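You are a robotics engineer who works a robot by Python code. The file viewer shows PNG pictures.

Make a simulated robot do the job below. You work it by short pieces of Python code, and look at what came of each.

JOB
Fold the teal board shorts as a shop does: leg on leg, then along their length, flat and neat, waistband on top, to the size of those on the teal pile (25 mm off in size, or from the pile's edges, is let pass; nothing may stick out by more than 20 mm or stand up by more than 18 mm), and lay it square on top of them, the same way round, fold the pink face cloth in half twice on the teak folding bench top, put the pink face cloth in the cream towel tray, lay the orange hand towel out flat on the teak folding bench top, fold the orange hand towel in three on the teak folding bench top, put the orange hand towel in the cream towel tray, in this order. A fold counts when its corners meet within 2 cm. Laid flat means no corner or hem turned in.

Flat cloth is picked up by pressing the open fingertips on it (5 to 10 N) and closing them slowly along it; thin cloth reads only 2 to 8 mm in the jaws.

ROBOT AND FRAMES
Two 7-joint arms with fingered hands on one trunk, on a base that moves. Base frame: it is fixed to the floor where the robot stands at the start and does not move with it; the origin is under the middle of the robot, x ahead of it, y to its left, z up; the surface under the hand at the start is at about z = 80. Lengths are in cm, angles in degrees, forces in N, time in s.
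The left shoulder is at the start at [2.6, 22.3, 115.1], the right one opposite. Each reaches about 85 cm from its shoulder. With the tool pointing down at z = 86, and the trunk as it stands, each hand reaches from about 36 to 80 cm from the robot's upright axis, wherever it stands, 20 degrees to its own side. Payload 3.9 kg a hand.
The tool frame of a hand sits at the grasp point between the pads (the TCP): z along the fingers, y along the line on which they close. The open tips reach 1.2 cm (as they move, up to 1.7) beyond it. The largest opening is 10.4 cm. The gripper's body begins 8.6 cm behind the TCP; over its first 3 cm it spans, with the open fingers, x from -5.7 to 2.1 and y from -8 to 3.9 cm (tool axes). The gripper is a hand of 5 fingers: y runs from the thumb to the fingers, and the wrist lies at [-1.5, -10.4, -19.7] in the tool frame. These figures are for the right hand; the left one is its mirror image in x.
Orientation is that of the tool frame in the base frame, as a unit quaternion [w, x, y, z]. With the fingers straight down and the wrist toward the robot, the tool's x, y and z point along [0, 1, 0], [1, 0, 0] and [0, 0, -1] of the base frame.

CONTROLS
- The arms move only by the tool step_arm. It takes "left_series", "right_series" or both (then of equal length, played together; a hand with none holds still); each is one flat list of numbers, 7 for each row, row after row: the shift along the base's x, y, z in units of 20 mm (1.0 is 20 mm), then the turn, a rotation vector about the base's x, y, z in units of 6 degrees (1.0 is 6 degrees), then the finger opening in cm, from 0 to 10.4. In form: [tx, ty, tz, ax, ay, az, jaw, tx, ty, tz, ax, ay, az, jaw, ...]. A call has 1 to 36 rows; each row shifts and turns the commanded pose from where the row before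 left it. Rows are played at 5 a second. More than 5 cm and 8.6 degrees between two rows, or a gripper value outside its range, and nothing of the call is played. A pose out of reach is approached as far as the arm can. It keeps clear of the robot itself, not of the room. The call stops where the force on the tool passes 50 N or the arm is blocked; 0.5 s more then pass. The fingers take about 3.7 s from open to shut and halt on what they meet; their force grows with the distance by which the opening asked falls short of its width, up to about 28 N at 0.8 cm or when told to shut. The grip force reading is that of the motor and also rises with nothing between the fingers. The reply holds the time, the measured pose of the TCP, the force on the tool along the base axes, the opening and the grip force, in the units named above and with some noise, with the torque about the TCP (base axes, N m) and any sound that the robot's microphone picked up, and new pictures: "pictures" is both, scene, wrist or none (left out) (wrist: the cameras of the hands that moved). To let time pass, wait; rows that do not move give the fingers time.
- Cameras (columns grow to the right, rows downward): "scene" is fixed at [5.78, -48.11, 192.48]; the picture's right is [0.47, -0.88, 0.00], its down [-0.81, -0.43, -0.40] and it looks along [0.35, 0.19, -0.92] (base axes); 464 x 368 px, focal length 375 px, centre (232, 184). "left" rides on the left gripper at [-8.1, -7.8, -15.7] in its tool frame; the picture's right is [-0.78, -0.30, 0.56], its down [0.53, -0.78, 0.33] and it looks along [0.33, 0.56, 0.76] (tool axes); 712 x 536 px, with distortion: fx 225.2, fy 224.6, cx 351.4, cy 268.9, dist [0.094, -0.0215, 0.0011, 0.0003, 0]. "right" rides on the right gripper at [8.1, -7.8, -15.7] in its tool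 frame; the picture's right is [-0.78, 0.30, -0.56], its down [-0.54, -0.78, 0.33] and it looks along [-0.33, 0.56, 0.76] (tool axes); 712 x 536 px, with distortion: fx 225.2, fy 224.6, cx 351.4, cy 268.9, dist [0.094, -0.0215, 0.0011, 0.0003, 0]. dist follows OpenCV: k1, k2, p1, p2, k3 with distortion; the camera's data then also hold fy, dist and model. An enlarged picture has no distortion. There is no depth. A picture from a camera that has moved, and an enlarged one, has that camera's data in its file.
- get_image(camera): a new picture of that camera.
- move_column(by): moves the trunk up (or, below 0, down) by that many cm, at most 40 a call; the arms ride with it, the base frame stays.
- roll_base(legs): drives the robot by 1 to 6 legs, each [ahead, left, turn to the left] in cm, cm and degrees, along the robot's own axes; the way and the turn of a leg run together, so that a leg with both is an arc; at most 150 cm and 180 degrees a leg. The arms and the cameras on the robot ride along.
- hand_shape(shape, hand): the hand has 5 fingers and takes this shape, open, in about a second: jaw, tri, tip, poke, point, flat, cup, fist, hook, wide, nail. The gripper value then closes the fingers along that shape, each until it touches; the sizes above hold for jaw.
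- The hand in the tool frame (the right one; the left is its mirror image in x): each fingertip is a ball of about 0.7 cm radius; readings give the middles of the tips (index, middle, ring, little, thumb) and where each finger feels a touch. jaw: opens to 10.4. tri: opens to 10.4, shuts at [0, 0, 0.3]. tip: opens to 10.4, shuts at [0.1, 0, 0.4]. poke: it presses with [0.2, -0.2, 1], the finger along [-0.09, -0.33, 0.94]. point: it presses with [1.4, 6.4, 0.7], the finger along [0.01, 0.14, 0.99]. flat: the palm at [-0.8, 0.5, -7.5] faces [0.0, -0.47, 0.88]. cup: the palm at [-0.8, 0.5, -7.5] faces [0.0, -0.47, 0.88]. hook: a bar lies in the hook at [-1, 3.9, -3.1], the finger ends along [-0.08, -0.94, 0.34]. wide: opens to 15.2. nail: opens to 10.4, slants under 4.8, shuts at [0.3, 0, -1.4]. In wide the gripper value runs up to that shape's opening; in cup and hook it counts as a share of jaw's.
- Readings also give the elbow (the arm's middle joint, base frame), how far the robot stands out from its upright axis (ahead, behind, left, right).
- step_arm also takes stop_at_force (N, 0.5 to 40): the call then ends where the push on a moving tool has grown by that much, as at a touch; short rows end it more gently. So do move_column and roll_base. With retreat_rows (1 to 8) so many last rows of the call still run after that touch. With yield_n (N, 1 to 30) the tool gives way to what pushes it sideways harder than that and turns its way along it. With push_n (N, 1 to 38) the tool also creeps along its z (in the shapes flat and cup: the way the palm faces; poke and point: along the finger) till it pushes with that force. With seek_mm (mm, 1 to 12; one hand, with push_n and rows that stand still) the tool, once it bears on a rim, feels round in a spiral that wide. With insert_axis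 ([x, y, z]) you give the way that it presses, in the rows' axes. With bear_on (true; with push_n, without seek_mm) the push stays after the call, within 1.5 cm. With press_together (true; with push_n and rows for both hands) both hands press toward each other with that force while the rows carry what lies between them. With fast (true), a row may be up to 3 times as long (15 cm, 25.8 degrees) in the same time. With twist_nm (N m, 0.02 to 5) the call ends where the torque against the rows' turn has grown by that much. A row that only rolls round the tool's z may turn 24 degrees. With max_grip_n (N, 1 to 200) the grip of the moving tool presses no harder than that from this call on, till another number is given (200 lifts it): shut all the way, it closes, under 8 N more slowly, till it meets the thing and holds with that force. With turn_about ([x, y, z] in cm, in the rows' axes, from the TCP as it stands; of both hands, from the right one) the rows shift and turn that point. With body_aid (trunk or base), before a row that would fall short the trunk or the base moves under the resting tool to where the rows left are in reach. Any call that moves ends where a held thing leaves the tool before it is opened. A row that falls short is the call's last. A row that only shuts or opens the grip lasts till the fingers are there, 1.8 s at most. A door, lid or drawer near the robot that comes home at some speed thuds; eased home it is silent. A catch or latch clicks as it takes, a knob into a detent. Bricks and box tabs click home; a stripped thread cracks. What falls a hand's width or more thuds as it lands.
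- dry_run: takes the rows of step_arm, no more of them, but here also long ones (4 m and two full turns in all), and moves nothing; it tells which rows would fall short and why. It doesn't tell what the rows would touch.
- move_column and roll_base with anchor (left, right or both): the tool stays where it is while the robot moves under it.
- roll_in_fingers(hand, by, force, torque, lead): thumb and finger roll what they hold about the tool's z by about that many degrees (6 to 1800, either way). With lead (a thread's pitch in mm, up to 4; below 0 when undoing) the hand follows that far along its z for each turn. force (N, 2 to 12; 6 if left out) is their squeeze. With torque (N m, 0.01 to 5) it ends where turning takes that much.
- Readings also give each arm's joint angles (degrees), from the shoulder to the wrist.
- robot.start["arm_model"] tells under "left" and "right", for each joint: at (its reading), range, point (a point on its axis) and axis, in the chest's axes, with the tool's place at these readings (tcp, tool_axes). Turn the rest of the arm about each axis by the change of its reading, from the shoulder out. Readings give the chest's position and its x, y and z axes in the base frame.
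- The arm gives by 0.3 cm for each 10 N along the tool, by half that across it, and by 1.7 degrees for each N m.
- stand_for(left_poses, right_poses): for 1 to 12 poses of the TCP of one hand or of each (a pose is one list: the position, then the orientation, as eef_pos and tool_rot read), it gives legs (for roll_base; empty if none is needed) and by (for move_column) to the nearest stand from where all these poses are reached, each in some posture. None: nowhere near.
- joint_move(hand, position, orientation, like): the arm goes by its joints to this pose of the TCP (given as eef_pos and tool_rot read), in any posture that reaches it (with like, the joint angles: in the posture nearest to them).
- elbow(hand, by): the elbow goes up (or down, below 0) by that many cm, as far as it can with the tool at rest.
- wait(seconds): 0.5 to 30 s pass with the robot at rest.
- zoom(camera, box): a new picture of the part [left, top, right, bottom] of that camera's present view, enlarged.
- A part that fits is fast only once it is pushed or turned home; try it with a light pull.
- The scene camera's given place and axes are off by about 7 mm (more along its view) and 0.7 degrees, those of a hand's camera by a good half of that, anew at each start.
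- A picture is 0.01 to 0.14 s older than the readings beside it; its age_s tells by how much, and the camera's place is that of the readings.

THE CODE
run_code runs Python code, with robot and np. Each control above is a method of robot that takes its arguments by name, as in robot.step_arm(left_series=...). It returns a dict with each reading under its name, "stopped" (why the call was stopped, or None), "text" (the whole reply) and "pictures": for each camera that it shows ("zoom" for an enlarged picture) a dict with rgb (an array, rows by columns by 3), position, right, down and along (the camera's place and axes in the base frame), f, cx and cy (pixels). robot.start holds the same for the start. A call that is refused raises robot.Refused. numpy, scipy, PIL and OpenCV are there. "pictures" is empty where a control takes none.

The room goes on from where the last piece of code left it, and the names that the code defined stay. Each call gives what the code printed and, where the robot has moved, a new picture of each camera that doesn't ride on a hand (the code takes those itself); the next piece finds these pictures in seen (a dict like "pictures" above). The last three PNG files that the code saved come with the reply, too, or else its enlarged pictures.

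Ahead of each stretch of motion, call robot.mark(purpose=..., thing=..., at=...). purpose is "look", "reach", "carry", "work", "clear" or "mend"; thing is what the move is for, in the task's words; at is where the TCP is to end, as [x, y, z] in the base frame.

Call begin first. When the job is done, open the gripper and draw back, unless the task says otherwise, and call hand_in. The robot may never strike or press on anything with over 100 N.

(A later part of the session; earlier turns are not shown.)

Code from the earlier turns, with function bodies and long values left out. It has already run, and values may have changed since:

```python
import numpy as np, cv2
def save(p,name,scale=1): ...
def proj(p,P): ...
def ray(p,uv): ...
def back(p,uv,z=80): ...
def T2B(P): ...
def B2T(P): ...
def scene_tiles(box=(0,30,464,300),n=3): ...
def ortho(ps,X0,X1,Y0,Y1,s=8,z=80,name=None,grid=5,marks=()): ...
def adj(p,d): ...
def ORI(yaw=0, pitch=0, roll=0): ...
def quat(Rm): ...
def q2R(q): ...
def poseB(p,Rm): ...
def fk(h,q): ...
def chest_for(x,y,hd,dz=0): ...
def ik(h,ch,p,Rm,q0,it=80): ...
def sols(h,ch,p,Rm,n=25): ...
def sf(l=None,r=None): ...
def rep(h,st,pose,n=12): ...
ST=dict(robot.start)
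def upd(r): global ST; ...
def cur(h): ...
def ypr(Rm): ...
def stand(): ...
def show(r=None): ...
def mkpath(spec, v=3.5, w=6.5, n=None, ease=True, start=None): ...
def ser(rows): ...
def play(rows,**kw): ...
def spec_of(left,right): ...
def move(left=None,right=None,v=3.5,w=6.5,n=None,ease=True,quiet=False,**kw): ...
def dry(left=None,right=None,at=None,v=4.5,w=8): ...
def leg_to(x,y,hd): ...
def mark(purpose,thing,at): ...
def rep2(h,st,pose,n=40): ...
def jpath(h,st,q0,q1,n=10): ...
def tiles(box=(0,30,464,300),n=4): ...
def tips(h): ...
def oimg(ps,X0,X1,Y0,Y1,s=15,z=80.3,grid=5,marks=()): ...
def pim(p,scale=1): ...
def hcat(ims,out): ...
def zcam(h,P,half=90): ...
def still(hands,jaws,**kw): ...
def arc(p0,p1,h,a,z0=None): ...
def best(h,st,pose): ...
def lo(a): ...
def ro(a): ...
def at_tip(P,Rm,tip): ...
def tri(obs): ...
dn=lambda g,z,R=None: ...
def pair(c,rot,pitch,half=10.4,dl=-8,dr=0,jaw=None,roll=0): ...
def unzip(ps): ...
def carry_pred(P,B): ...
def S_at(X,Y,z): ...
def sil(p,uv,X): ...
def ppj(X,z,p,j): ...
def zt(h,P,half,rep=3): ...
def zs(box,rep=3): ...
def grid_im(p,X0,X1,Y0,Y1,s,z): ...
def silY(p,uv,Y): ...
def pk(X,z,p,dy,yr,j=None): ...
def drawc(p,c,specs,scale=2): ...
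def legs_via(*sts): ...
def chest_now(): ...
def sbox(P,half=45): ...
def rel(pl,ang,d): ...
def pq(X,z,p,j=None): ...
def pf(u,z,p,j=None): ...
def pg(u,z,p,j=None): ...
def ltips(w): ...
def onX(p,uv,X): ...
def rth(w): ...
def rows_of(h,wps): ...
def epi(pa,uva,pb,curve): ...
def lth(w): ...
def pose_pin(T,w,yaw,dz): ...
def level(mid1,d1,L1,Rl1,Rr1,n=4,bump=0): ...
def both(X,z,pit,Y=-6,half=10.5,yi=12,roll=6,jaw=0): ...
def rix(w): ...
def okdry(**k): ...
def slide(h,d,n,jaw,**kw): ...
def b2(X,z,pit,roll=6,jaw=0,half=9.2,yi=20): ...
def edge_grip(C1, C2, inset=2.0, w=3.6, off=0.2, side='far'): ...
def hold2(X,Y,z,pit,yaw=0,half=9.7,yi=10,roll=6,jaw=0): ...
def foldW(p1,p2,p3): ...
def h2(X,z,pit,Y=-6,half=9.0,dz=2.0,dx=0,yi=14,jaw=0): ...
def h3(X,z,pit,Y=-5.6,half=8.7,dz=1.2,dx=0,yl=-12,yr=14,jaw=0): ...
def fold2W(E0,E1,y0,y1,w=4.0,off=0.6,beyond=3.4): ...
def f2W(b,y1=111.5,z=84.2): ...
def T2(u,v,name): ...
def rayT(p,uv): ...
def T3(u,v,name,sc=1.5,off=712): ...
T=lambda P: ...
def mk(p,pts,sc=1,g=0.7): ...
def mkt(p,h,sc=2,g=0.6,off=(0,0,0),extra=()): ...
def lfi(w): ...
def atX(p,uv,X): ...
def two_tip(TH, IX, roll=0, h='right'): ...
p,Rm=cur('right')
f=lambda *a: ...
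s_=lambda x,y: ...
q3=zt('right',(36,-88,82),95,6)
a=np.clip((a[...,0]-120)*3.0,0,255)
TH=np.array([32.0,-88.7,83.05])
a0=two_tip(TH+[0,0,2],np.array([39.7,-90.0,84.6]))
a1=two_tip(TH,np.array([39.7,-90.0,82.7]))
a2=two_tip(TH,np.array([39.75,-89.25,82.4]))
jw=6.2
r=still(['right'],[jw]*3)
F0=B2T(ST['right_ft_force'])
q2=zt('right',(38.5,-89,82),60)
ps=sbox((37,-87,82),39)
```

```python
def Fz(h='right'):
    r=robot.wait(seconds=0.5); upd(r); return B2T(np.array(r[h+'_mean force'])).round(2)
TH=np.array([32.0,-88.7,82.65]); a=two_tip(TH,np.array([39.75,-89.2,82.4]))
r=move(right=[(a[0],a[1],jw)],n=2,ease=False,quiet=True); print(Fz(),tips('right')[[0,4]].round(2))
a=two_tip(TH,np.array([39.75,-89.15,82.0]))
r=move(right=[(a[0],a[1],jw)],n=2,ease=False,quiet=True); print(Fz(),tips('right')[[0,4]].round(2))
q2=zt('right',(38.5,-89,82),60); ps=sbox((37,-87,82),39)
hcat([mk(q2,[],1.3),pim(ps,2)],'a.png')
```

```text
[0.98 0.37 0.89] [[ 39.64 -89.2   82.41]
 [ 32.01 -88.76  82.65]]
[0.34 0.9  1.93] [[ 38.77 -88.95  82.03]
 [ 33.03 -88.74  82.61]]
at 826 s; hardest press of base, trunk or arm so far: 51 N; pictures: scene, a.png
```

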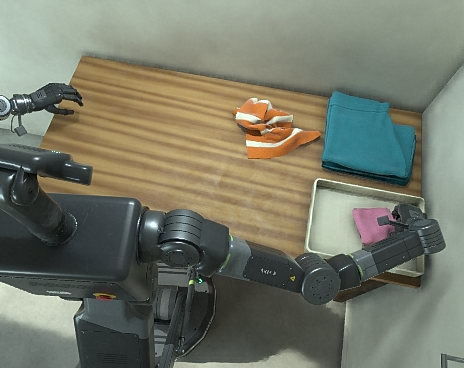

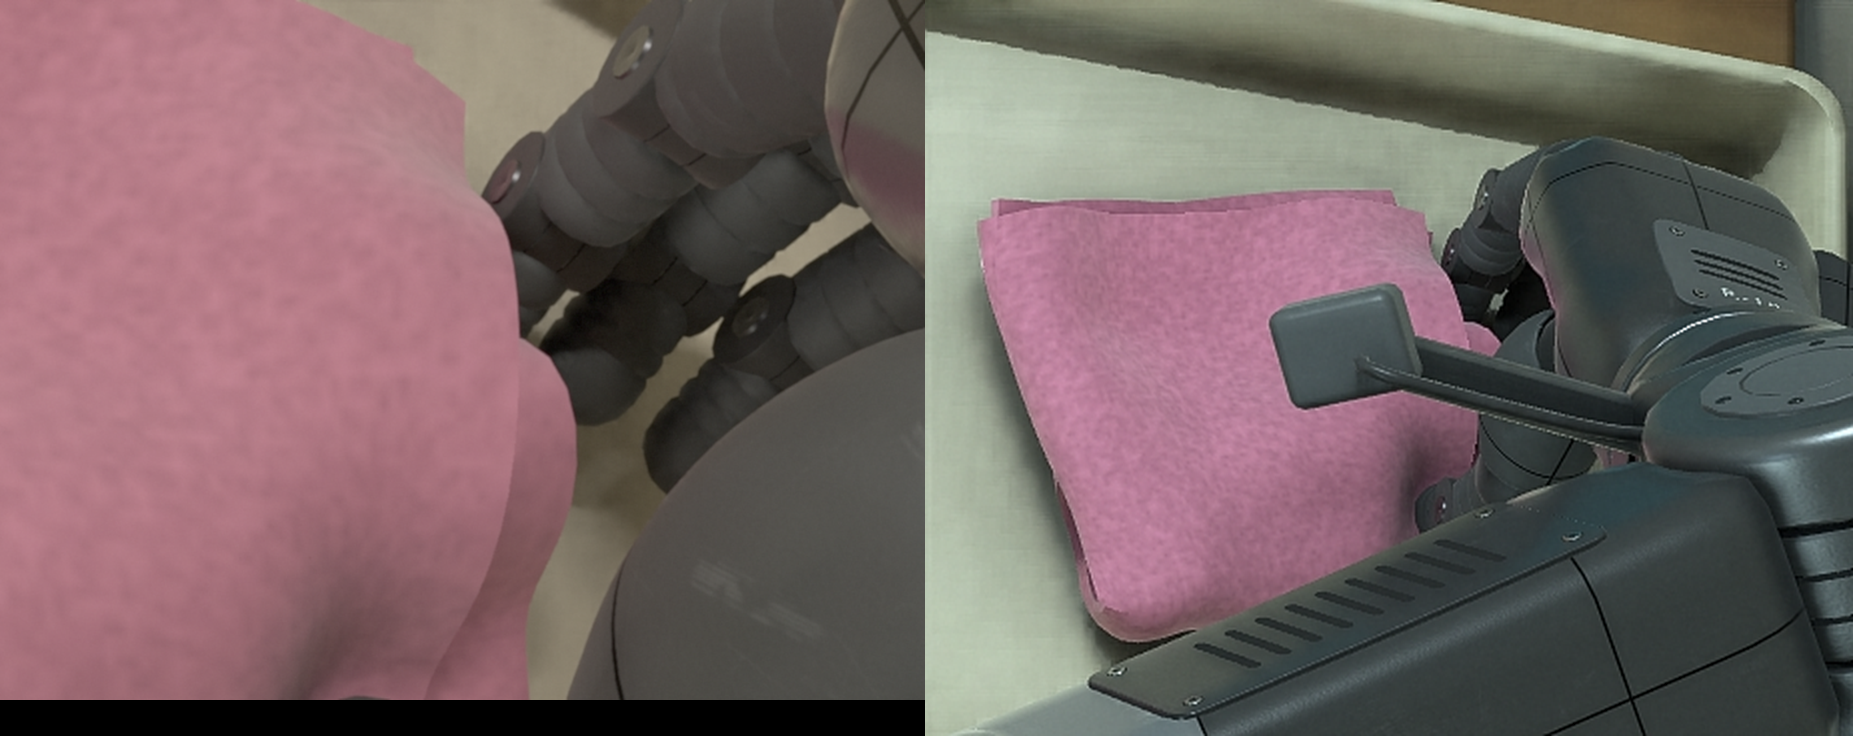

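```python
print(ST['right_grip_width'],ST['right_finger_force'],ST['right_fingertips'])
W=[two_tip(np.array(th),np.array(ix)) for th,ix in [((31.4,-88.8,82.55),(39.8,-89.15,81.98)),((30.2,-89.0,82.5),(40.0,-89.1,81.98))]]
mark('mend','pink face cloth',W[-1][0])
r=move(right=W,n=6,ease=False,max_grip_n=1); print(Fz(),tips('right').round(2),ST['right_grip_width'],ST['right_finger_force'])
print([l for l in r['text'].split('\n') if 'touch' in l])
q2=zt('right',(38,-89,82),75); ps=sbox((37,-87,82),39)
hcat([mk(q2,[],1.3),pim(ps,2)],'a.png')
```

```text
4.38 2.2 [[0.62, 2.84, 0.42], [-1.07, 2.87, 0.36], [-2.78, 2.61, -0.02], [-4.35, 2.82, -1.2], [0.04, -2.9, 0.25]]
stopped: None
t 828.2 stand [  5.42 -11.3    8.4 ] chest z 115.93
left [54.42 18.48 86.84] ypr [-48.2  30.6   0.4] w 2.85 gf 0.0 F [-0.1 -0.3 -0.1] elb [13. 36. 96.] q [ 28  47 -24  90 104 -50 -58]
right [ 35.16 -89.43  82.5 ] ypr [-4.4 -2.9 -0. ] w 8.38 gf 0.0 F [2.1 0.5 1.1] elb [ 11. -63. 103.] q [-20  63  59  42  78 -72 -59]
[1.39 0.51 1.44] [[ 39.93 -89.15  81.84]
 [ 39.89 -90.9   81.87]
 [ 39.38 -92.51  82.31]
 [ 39.39 -94.01  83.65]
 [ 29.77 -89.03  82.46]] 8.38 1.0
[]
at 829 s; hardest press of base, trunk or arm so far: 51 N; pictures: scene, a.png
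```

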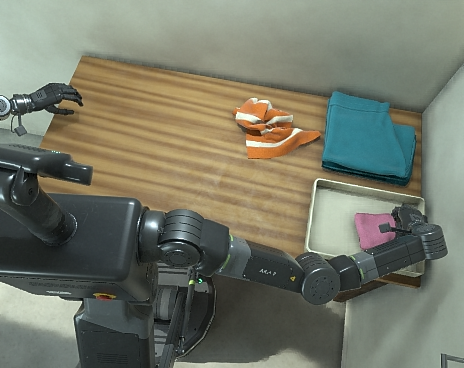

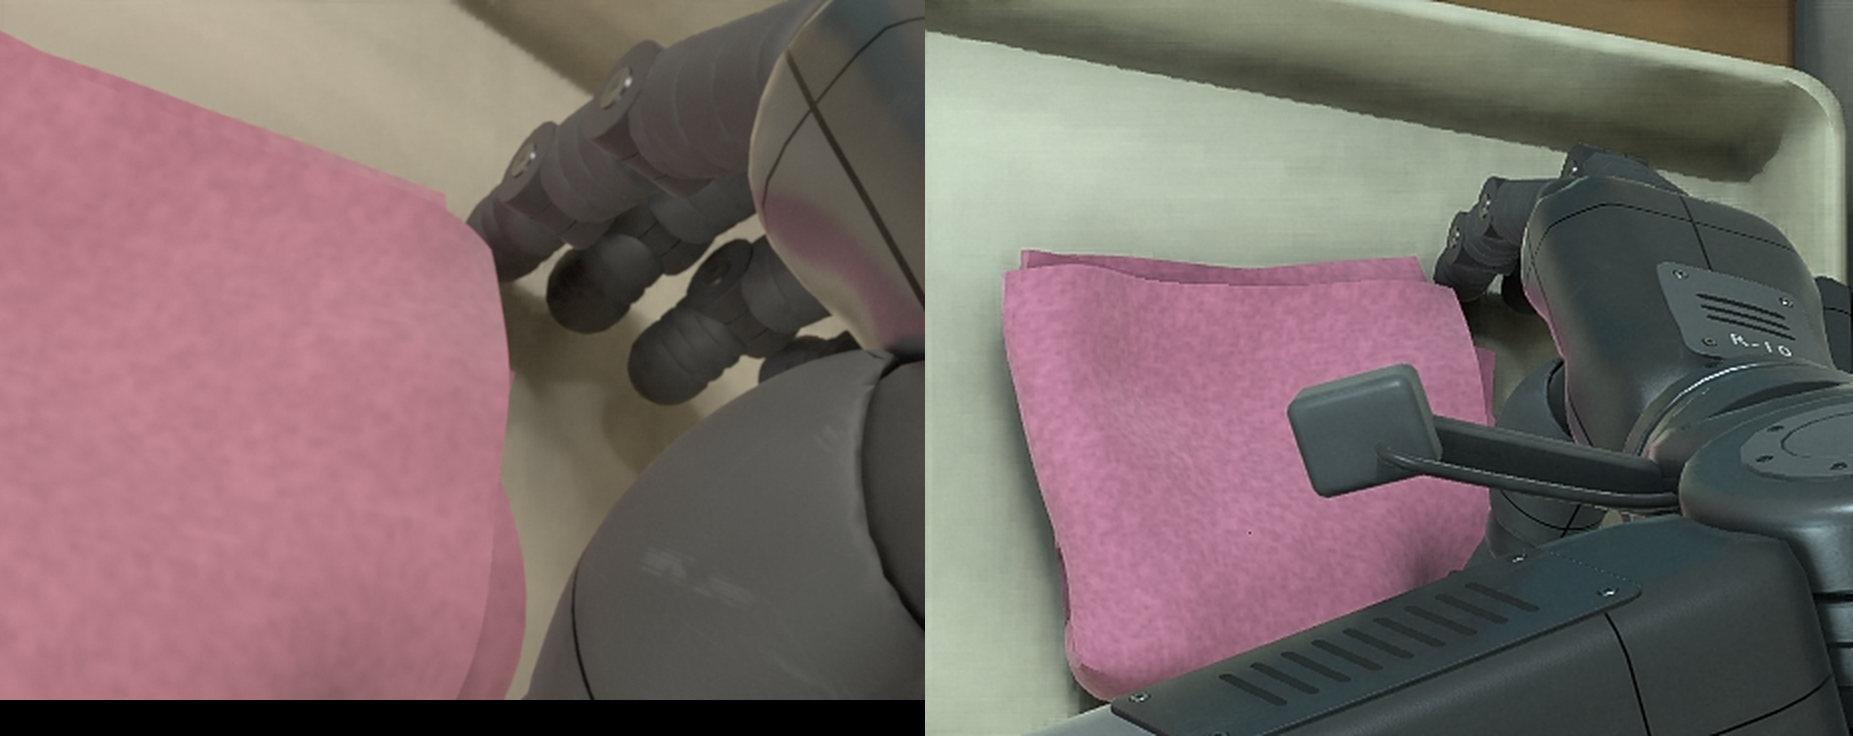

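```python
p,Rm=cur('right')
mark('mend','pink face cloth',p+[0,-0.5,4])
move(right=[(p+[0,-0.5,1.0],Rm,None),(p+[0.5,-0.8,4.5],ORI(-8,-3,0),7.0)],v=1.2)
q2=zt('right',(36,-88,82),85,5); ps=sbox((35,-85,82),39)
a=q2['rgb']; a=np.clip((a[...,0]-120)*3.0,0,255); hcat([pim({'rgb':np.dstack([a]*3)},1.3),oimg([q2],25,43,-93,-79,s=40,z=82,grid=1)],'a.png')
hcat([mk(q2,[],1.3),pim(ps,2)],'b.png')
```

```text
stopped: None
t 830.7 stand [  5.42 -11.3    8.4 ] chest z 115.93
left [54.4  18.5  86.84] ypr [-48.2  30.6   0.4] w 2.85 gf 0.0 F [ 0.  -0.2  0. ] elb [13. 36. 96.] q [ 28  47 -24  90 104 -50 -58]
right [ 35.65 -90.26  86.96] ypr [-8.  -2.7  0.1] w 7.14 gf 0.1 F [ 0.8  0.6 -0.4] elb [ 11. -64. 105.] q [-23  66  64  45  76 -75 -52]
at 831 s; hardest press of base, trunk or arm so far: 51 N; pictures: scene, a.png, b.png
```

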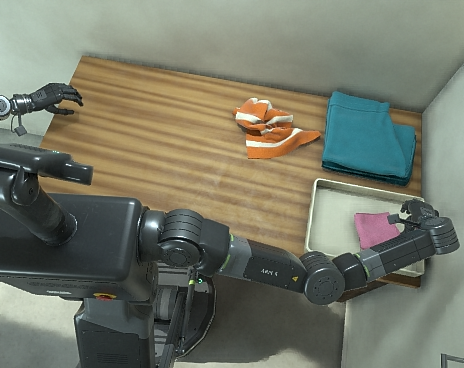

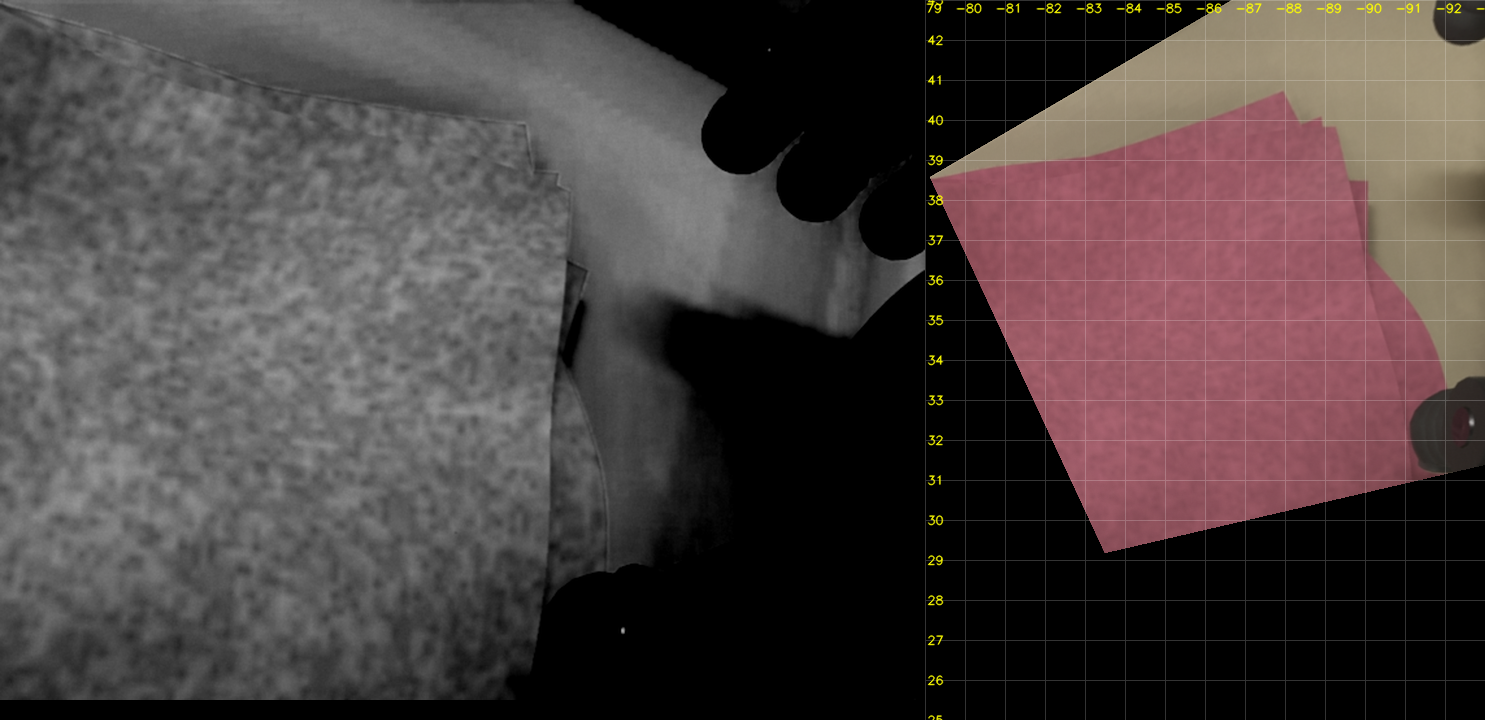

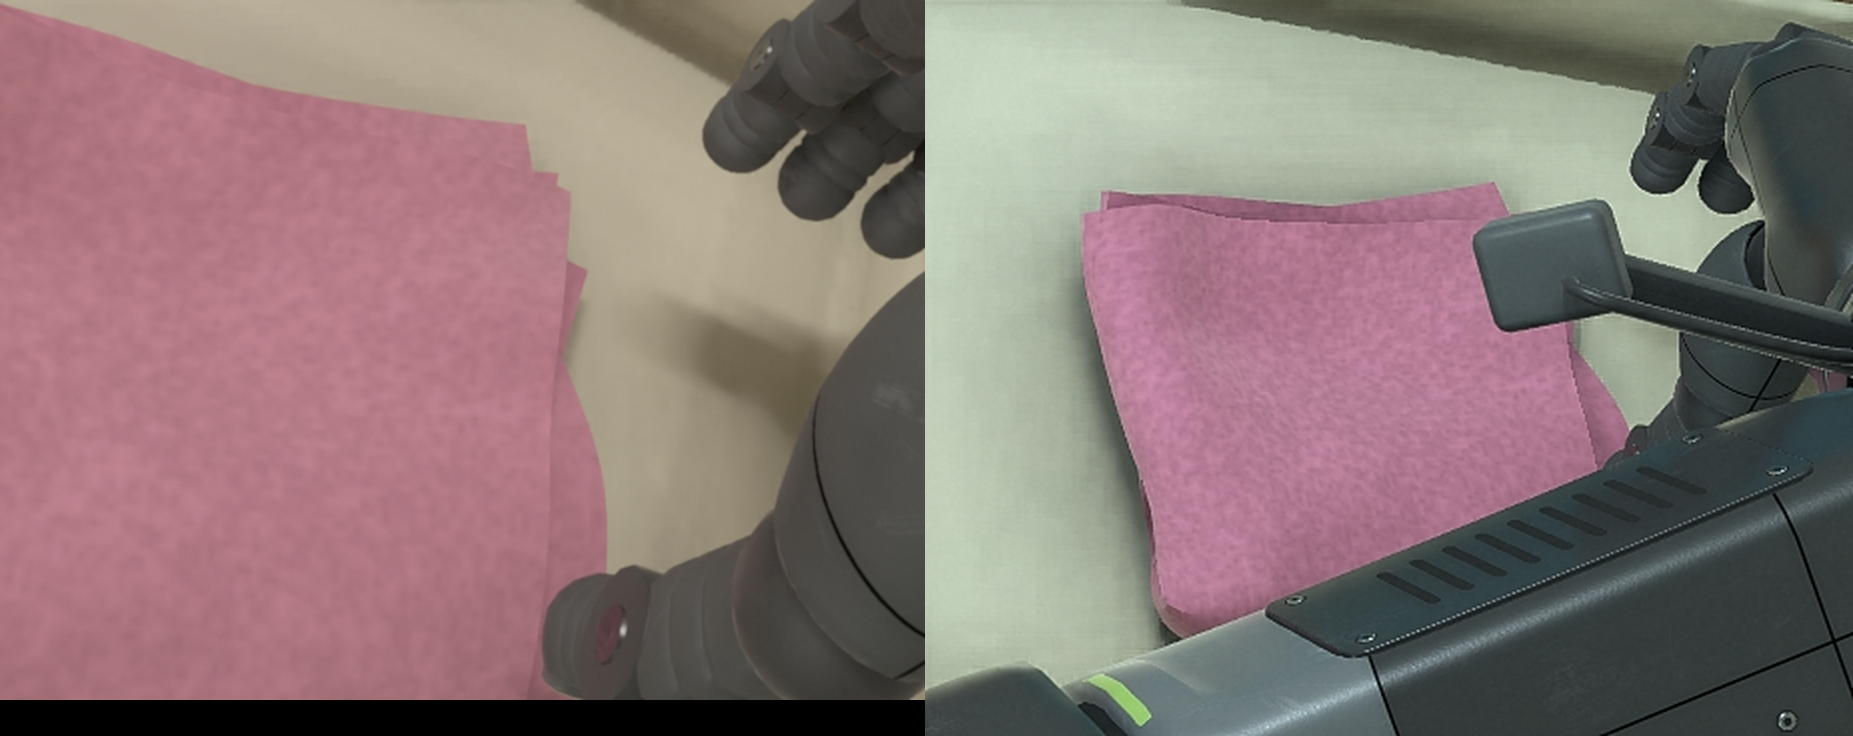

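```python
o=oimg([ps],24,44,-94,-73,s=35,z=83,grid=1); o.save('a.png')
C0=np.array([33.0,-81.3]); C1=np.array([29.7,-82.0])
def rowpose(C,z,yaw,pit=3):
    Rm=ORI(yaw,pit,3); return (np.array([C[0],C[1],z])-Rm@np.array([-0.9,0.4,0.3]),Rm,0)
W=[((34.5,-86,89),ORI(-45,0,1),3),rowpose(C0,87,-84),rowpose(C0,83.2,-84)]+[rowpose(C0+(C1-C0)*s,83.2,-84+80*s) for s in (.25,.5,.75,1)]
print(okdry(right=W))
```

```text
True
at 831 s; hardest press of base, trunk or arm so far: 51 N; pictures: scene, a.png
```

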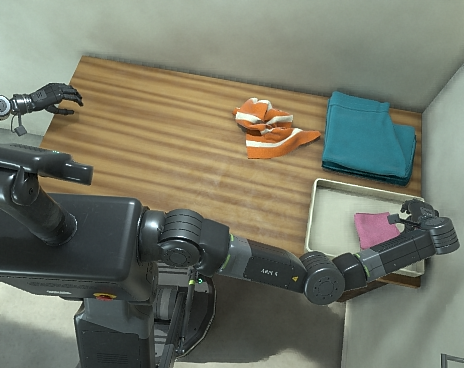

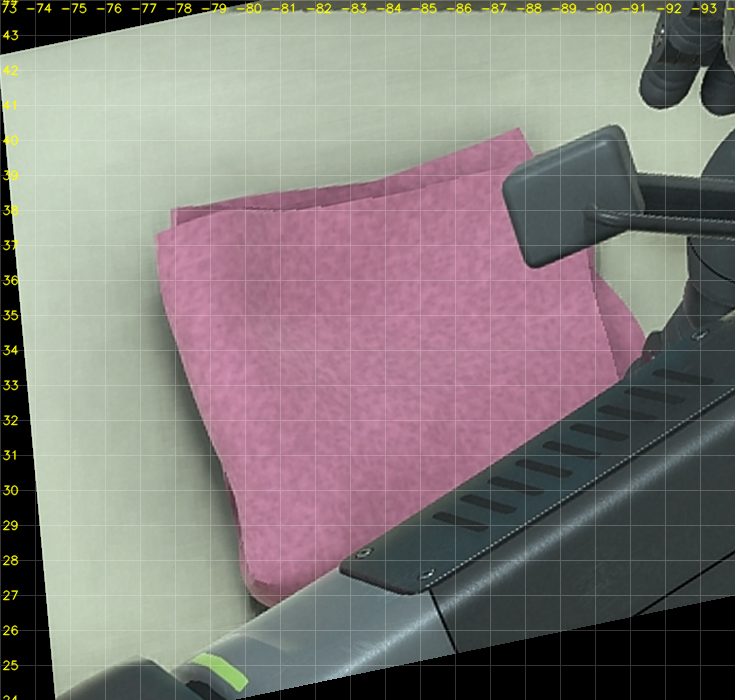

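```python
C0=np.array([33.2,-82.9]); C1=np.array([30.2,-82.3])
mark('mend','pink face cloth',rowpose(C1,83.2,-2)[0])
move(right=[((34.5,-86,89),ORI(-45,0,1),3),rowpose(C0,87,-79)],v=2,w=6,max_grip_n=8,quiet=True); still(['right'],[0]*2)
move(right=[rowpose(C0,82.9,-79)],v=1,stop_at_force=3)
z0=cur('right')[0][2]-0.3; print(tips('right').round(2),z0)
q2=zt('right',(35,-84,82),100); pim(q2,1.3).save('a.png')
```

```text
stopped: stopped in row 6 (right hand): the force on the tool changed by as much as was asked; the commanded pose now lies on the row's line, as far along as the tool got
t 837.3 stand [  5.42 -11.3    8.4 ] chest z 115.83
left [54.38 18.55 86.83] ypr [-48.2  30.6   0.4] w 2.85 gf 0.1 F [ 0.  -0.3  0.1] elb [13. 36. 96.] q [ 29  47 -24  90 104 -50 -58]
right [ 34.03 -82.28  83.4 ] ypr [-79.2   2.8   2.8] w 0.0 gf 8.2 F [1.5 1.6 2.1] elb [  4. -58.  95.] q [-28  42  57  98  21 -80  54]
[[ 34.74 -82.55  82.97]
 [ 32.88 -82.73  83.1 ]
 [ 31.23 -82.78  83.34]
 [ 29.77 -83.27  84.37]
 [ 33.97 -82.05  83.02]] 83.1
at 837 s; hardest press of base, trunk or arm so far: 51 N; pictures: scene, a.png
```

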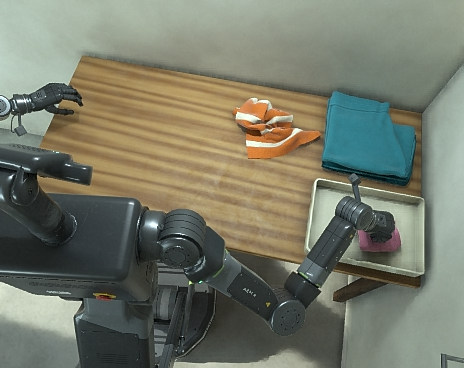

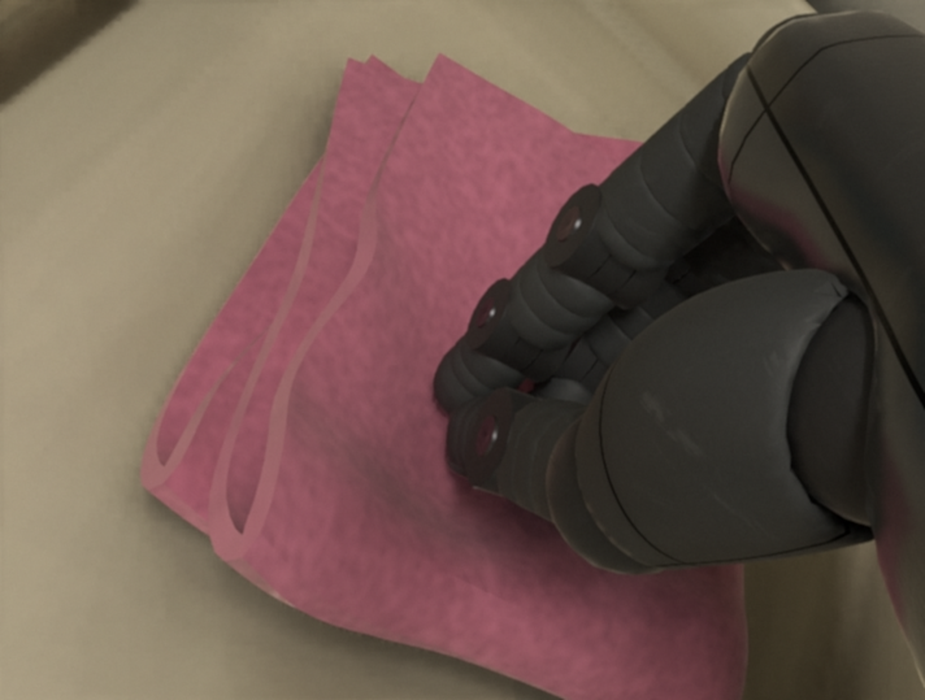

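```python
W=[rowpose(C0+(C1-C0)*s,z0-0.05,-79+77*s) for s in (.25,.5,.75,1)]
mark('mend','pink face cloth',W[-1][0])
move(right=W,w=6)
ps=sbox((32,-82,82),39)
p,Rm=cur('right')
hov=((37.5,-81.5,88),ORI(-90,8,0),6.5)
move(right=[(p+[0,0,3],Rm,0),((34,-82,88.5),ORI(-45,5,1),3),hov],v=2,w=7,max_grip_n=13)
q2=zt('right',(36,-81,82),90,5); ps2=sbox((32,-82,82),39)
hcat([mk(q2,[],1.3),pim(ps2,2)],'a.png')
```

```text
stopped: None
t 840.6 stand [  5.42 -11.3    8.4 ] chest z 115.82
left [54.36 18.52 86.86] ypr [-48.2  30.6   0.4] w 2.85 gf 0.2 F [-0.1 -0.3  0. ] elb [13. 36. 96.] q [ 29  47 -24  90 104 -50 -58]
right [ 29.78 -81.42  83.41] ypr [-2.2  3.8  3. ] w 0.0 gf 8.2 F [1.7 0.8 1.9] elb [ -0. -59. 100.] q [-43  45  72  75  89 -71 -50]
stopped: None
t 844.2 stand [  5.42 -11.3    8.4 ] chest z 115.92
left [54.43 18.51 86.82] ypr [-48.2  30.6   0.4] w 2.85 gf 0.1 F [ 0.  -0.2  0. ] elb [13. 36. 96.] q [ 28  47 -24  90 104 -50 -58]
right [ 37.51 -81.57  87.87] ypr [-90.    7.6  -0. ] w 6.34 gf 0.1 F [ 1.   0.7 -0.1] elb [  7. -62. 101.] q [-31  56  48  98  20 -92  75]
at 844 s; hardest press of base, trunk or arm so far: 51 N; pictures: scene, a.png
```

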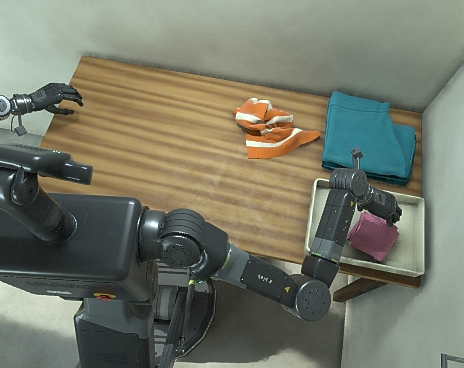

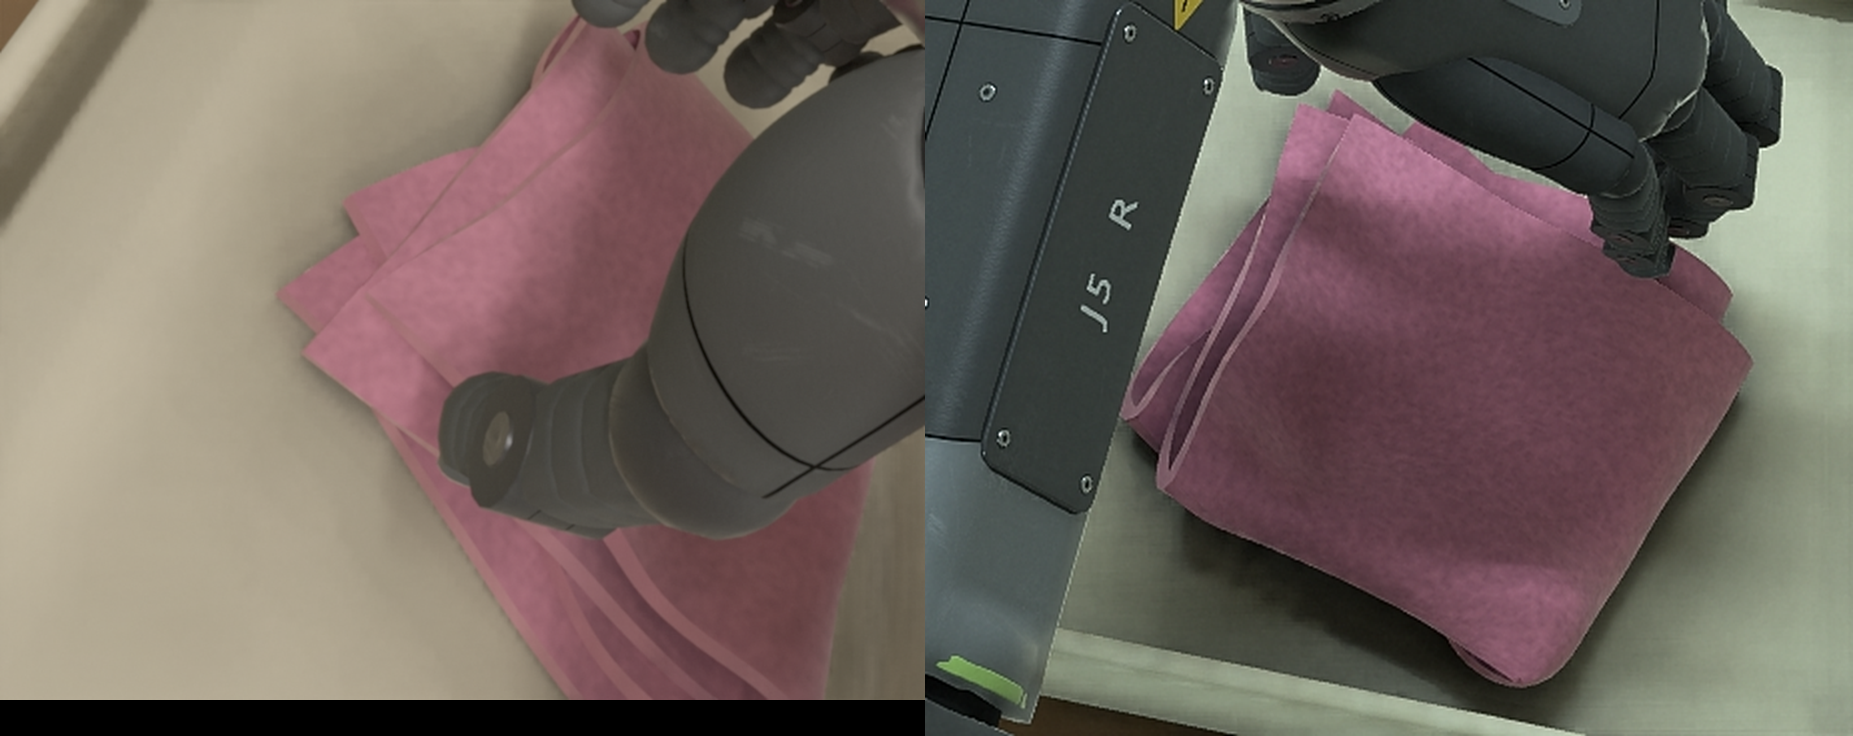

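```python
qA=zt('right',(37,-79,81.5),50,5); sA=sbox((33,-81,82),39)
W=[((43,-85,91),ORI(-110,38,0),6.5)]
if okdry(right=W):
    mark('look','pink face cloth',W[0][0])
    move(right=W,w=6)
    qB=zt('right',(36,-82,82),60,5); print(B2T(qB['position']))
    hcat([mk(qA,[],1.3,.8),mk(qB,[],1.3,.8)],'a.png')
```

```text
stopped: None
t 846.2 stand [  5.41 -11.31   8.4 ] chest z 115.73
left [54.48 18.52 86.8 ] ypr [-48.3  30.5   0.4] w 2.85 gf 0.0 F [ 0.   0.1 -0.2] elb [13. 36. 96.] q [ 29  48 -24  90 104 -50 -58]
right [ 43.09 -85.    90.95] ypr [-109.9   37.9   -0.3] w 6.34 gf 0.1 F [ 1.3  0.8 -0.2] elb [ 19. -63. 104.] q [   9   69   -8   77   -2 -107  101]
[ 56.13 -72.86  98.52]
at 846 s; hardest press of base, trunk or arm so far: 51 N; pictures: scene, a.png
```

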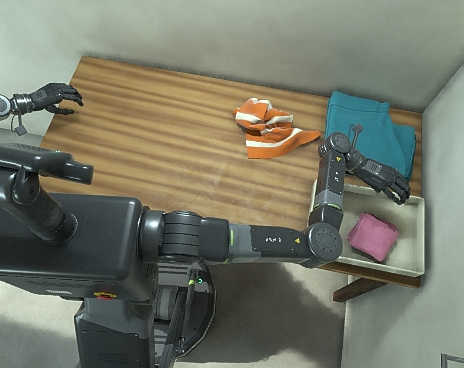

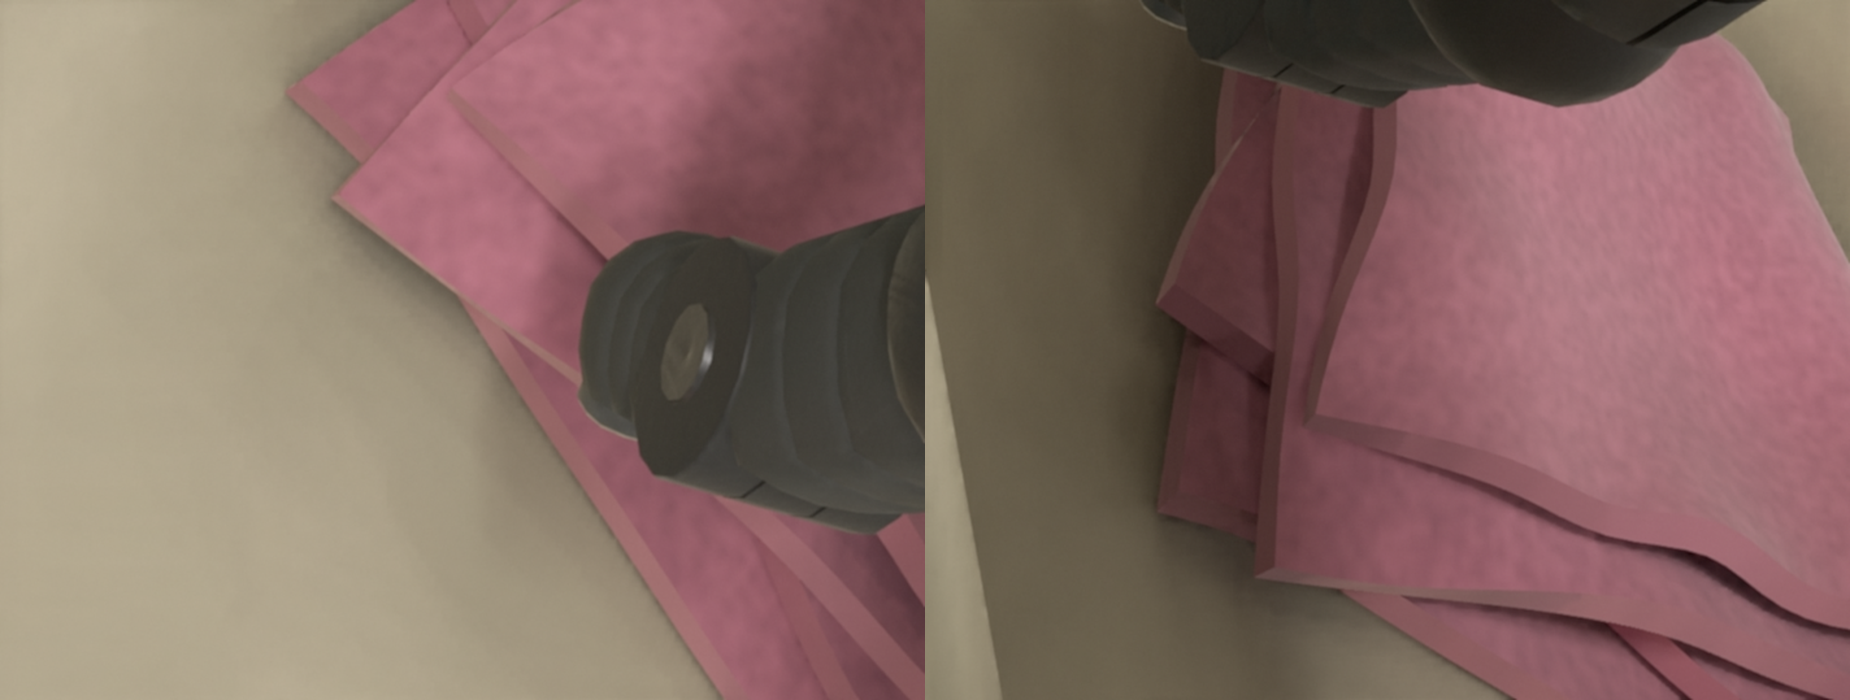

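```python
R2=ORI(-108,52,0); cam=np.array([56,-74,97.5]); W=[(cam-R2@np.array([8.1,-7.8,-15.7]),R2,5.0)]
print(W[0][0])
if okdry(right=W):
    move(right=W,w=5)
    qB=zt('right',(36,-83,82),75,5); print(B2T(qB['position']))
    a=np.clip((qB['rgb']/255)**.75*300,0,255); pim({'rgb':a},2.3).save('a.png')
```

```text
[ 42.99 -87.83  93.98]
stopped: None
t 847.7 stand [  5.42 -11.3    8.4 ] chest z 115.73
left [54.48 18.5  86.8 ] ypr [-48.2  30.6   0.4] w 2.85 gf 0.0 F [ 0.   0.  -0.3] elb [13. 36. 96.] q [ 29  48 -24  90 104 -50 -58]
right [ 42.97 -87.83  94.01] ypr [-107.9   51.9    0.1] w 4.96 gf 0.0 F [ 1.   0.7 -0.2] elb [ 19. -63. 105.] q [  10   71  -14   74  -13 -104  102]
[ 55.87 -73.83  97.51]
at 848 s; hardest press of base, trunk or arm so far: 51 N; pictures: scene, a.png
```

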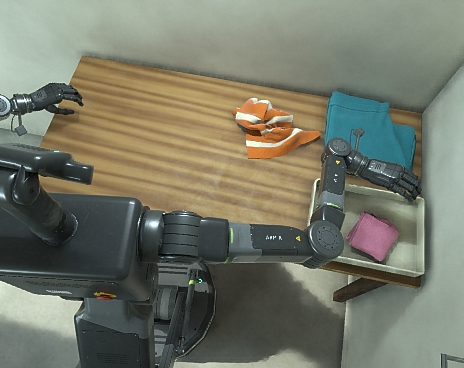

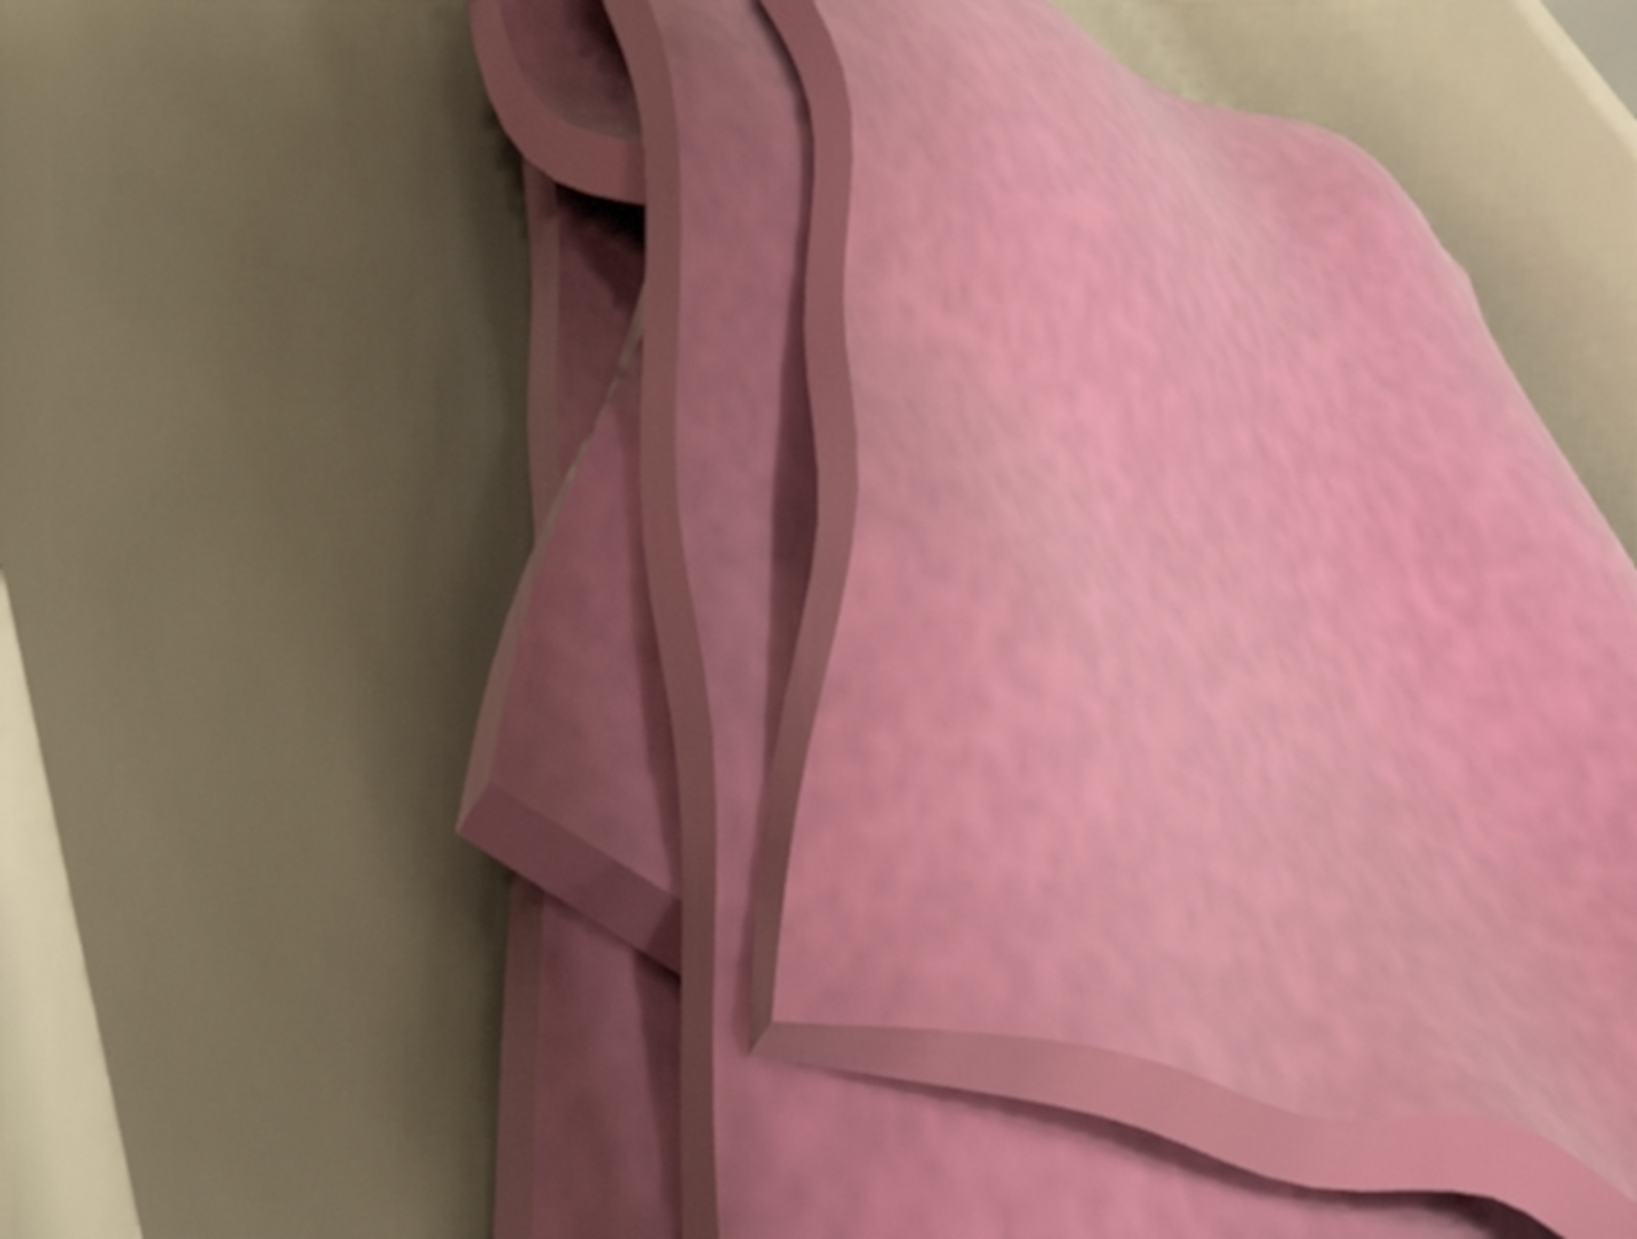

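```python
im=robot.get_image(camera='right')['pictures']['right']; u=proj(im,T2B(np.array([36,-83,82]))); print(u)
qC=zt('right',(36,-84,82),105,5)
a=np.clip((qC['rgb']/255)**.75*300,0,255); pim({'rgb':a},2.0).save('a.png'); sB=sbox((33,-82,82),39); hcat([pim(sB,2),oimg([sB],22,42,-93,-72,s=35,z=82,grid=1)],'b.png')
```

```text
[351.2  489.38]
at 848 s; hardest press of base, trunk or arm so far: 51 N; pictures: a.png, b.png
```

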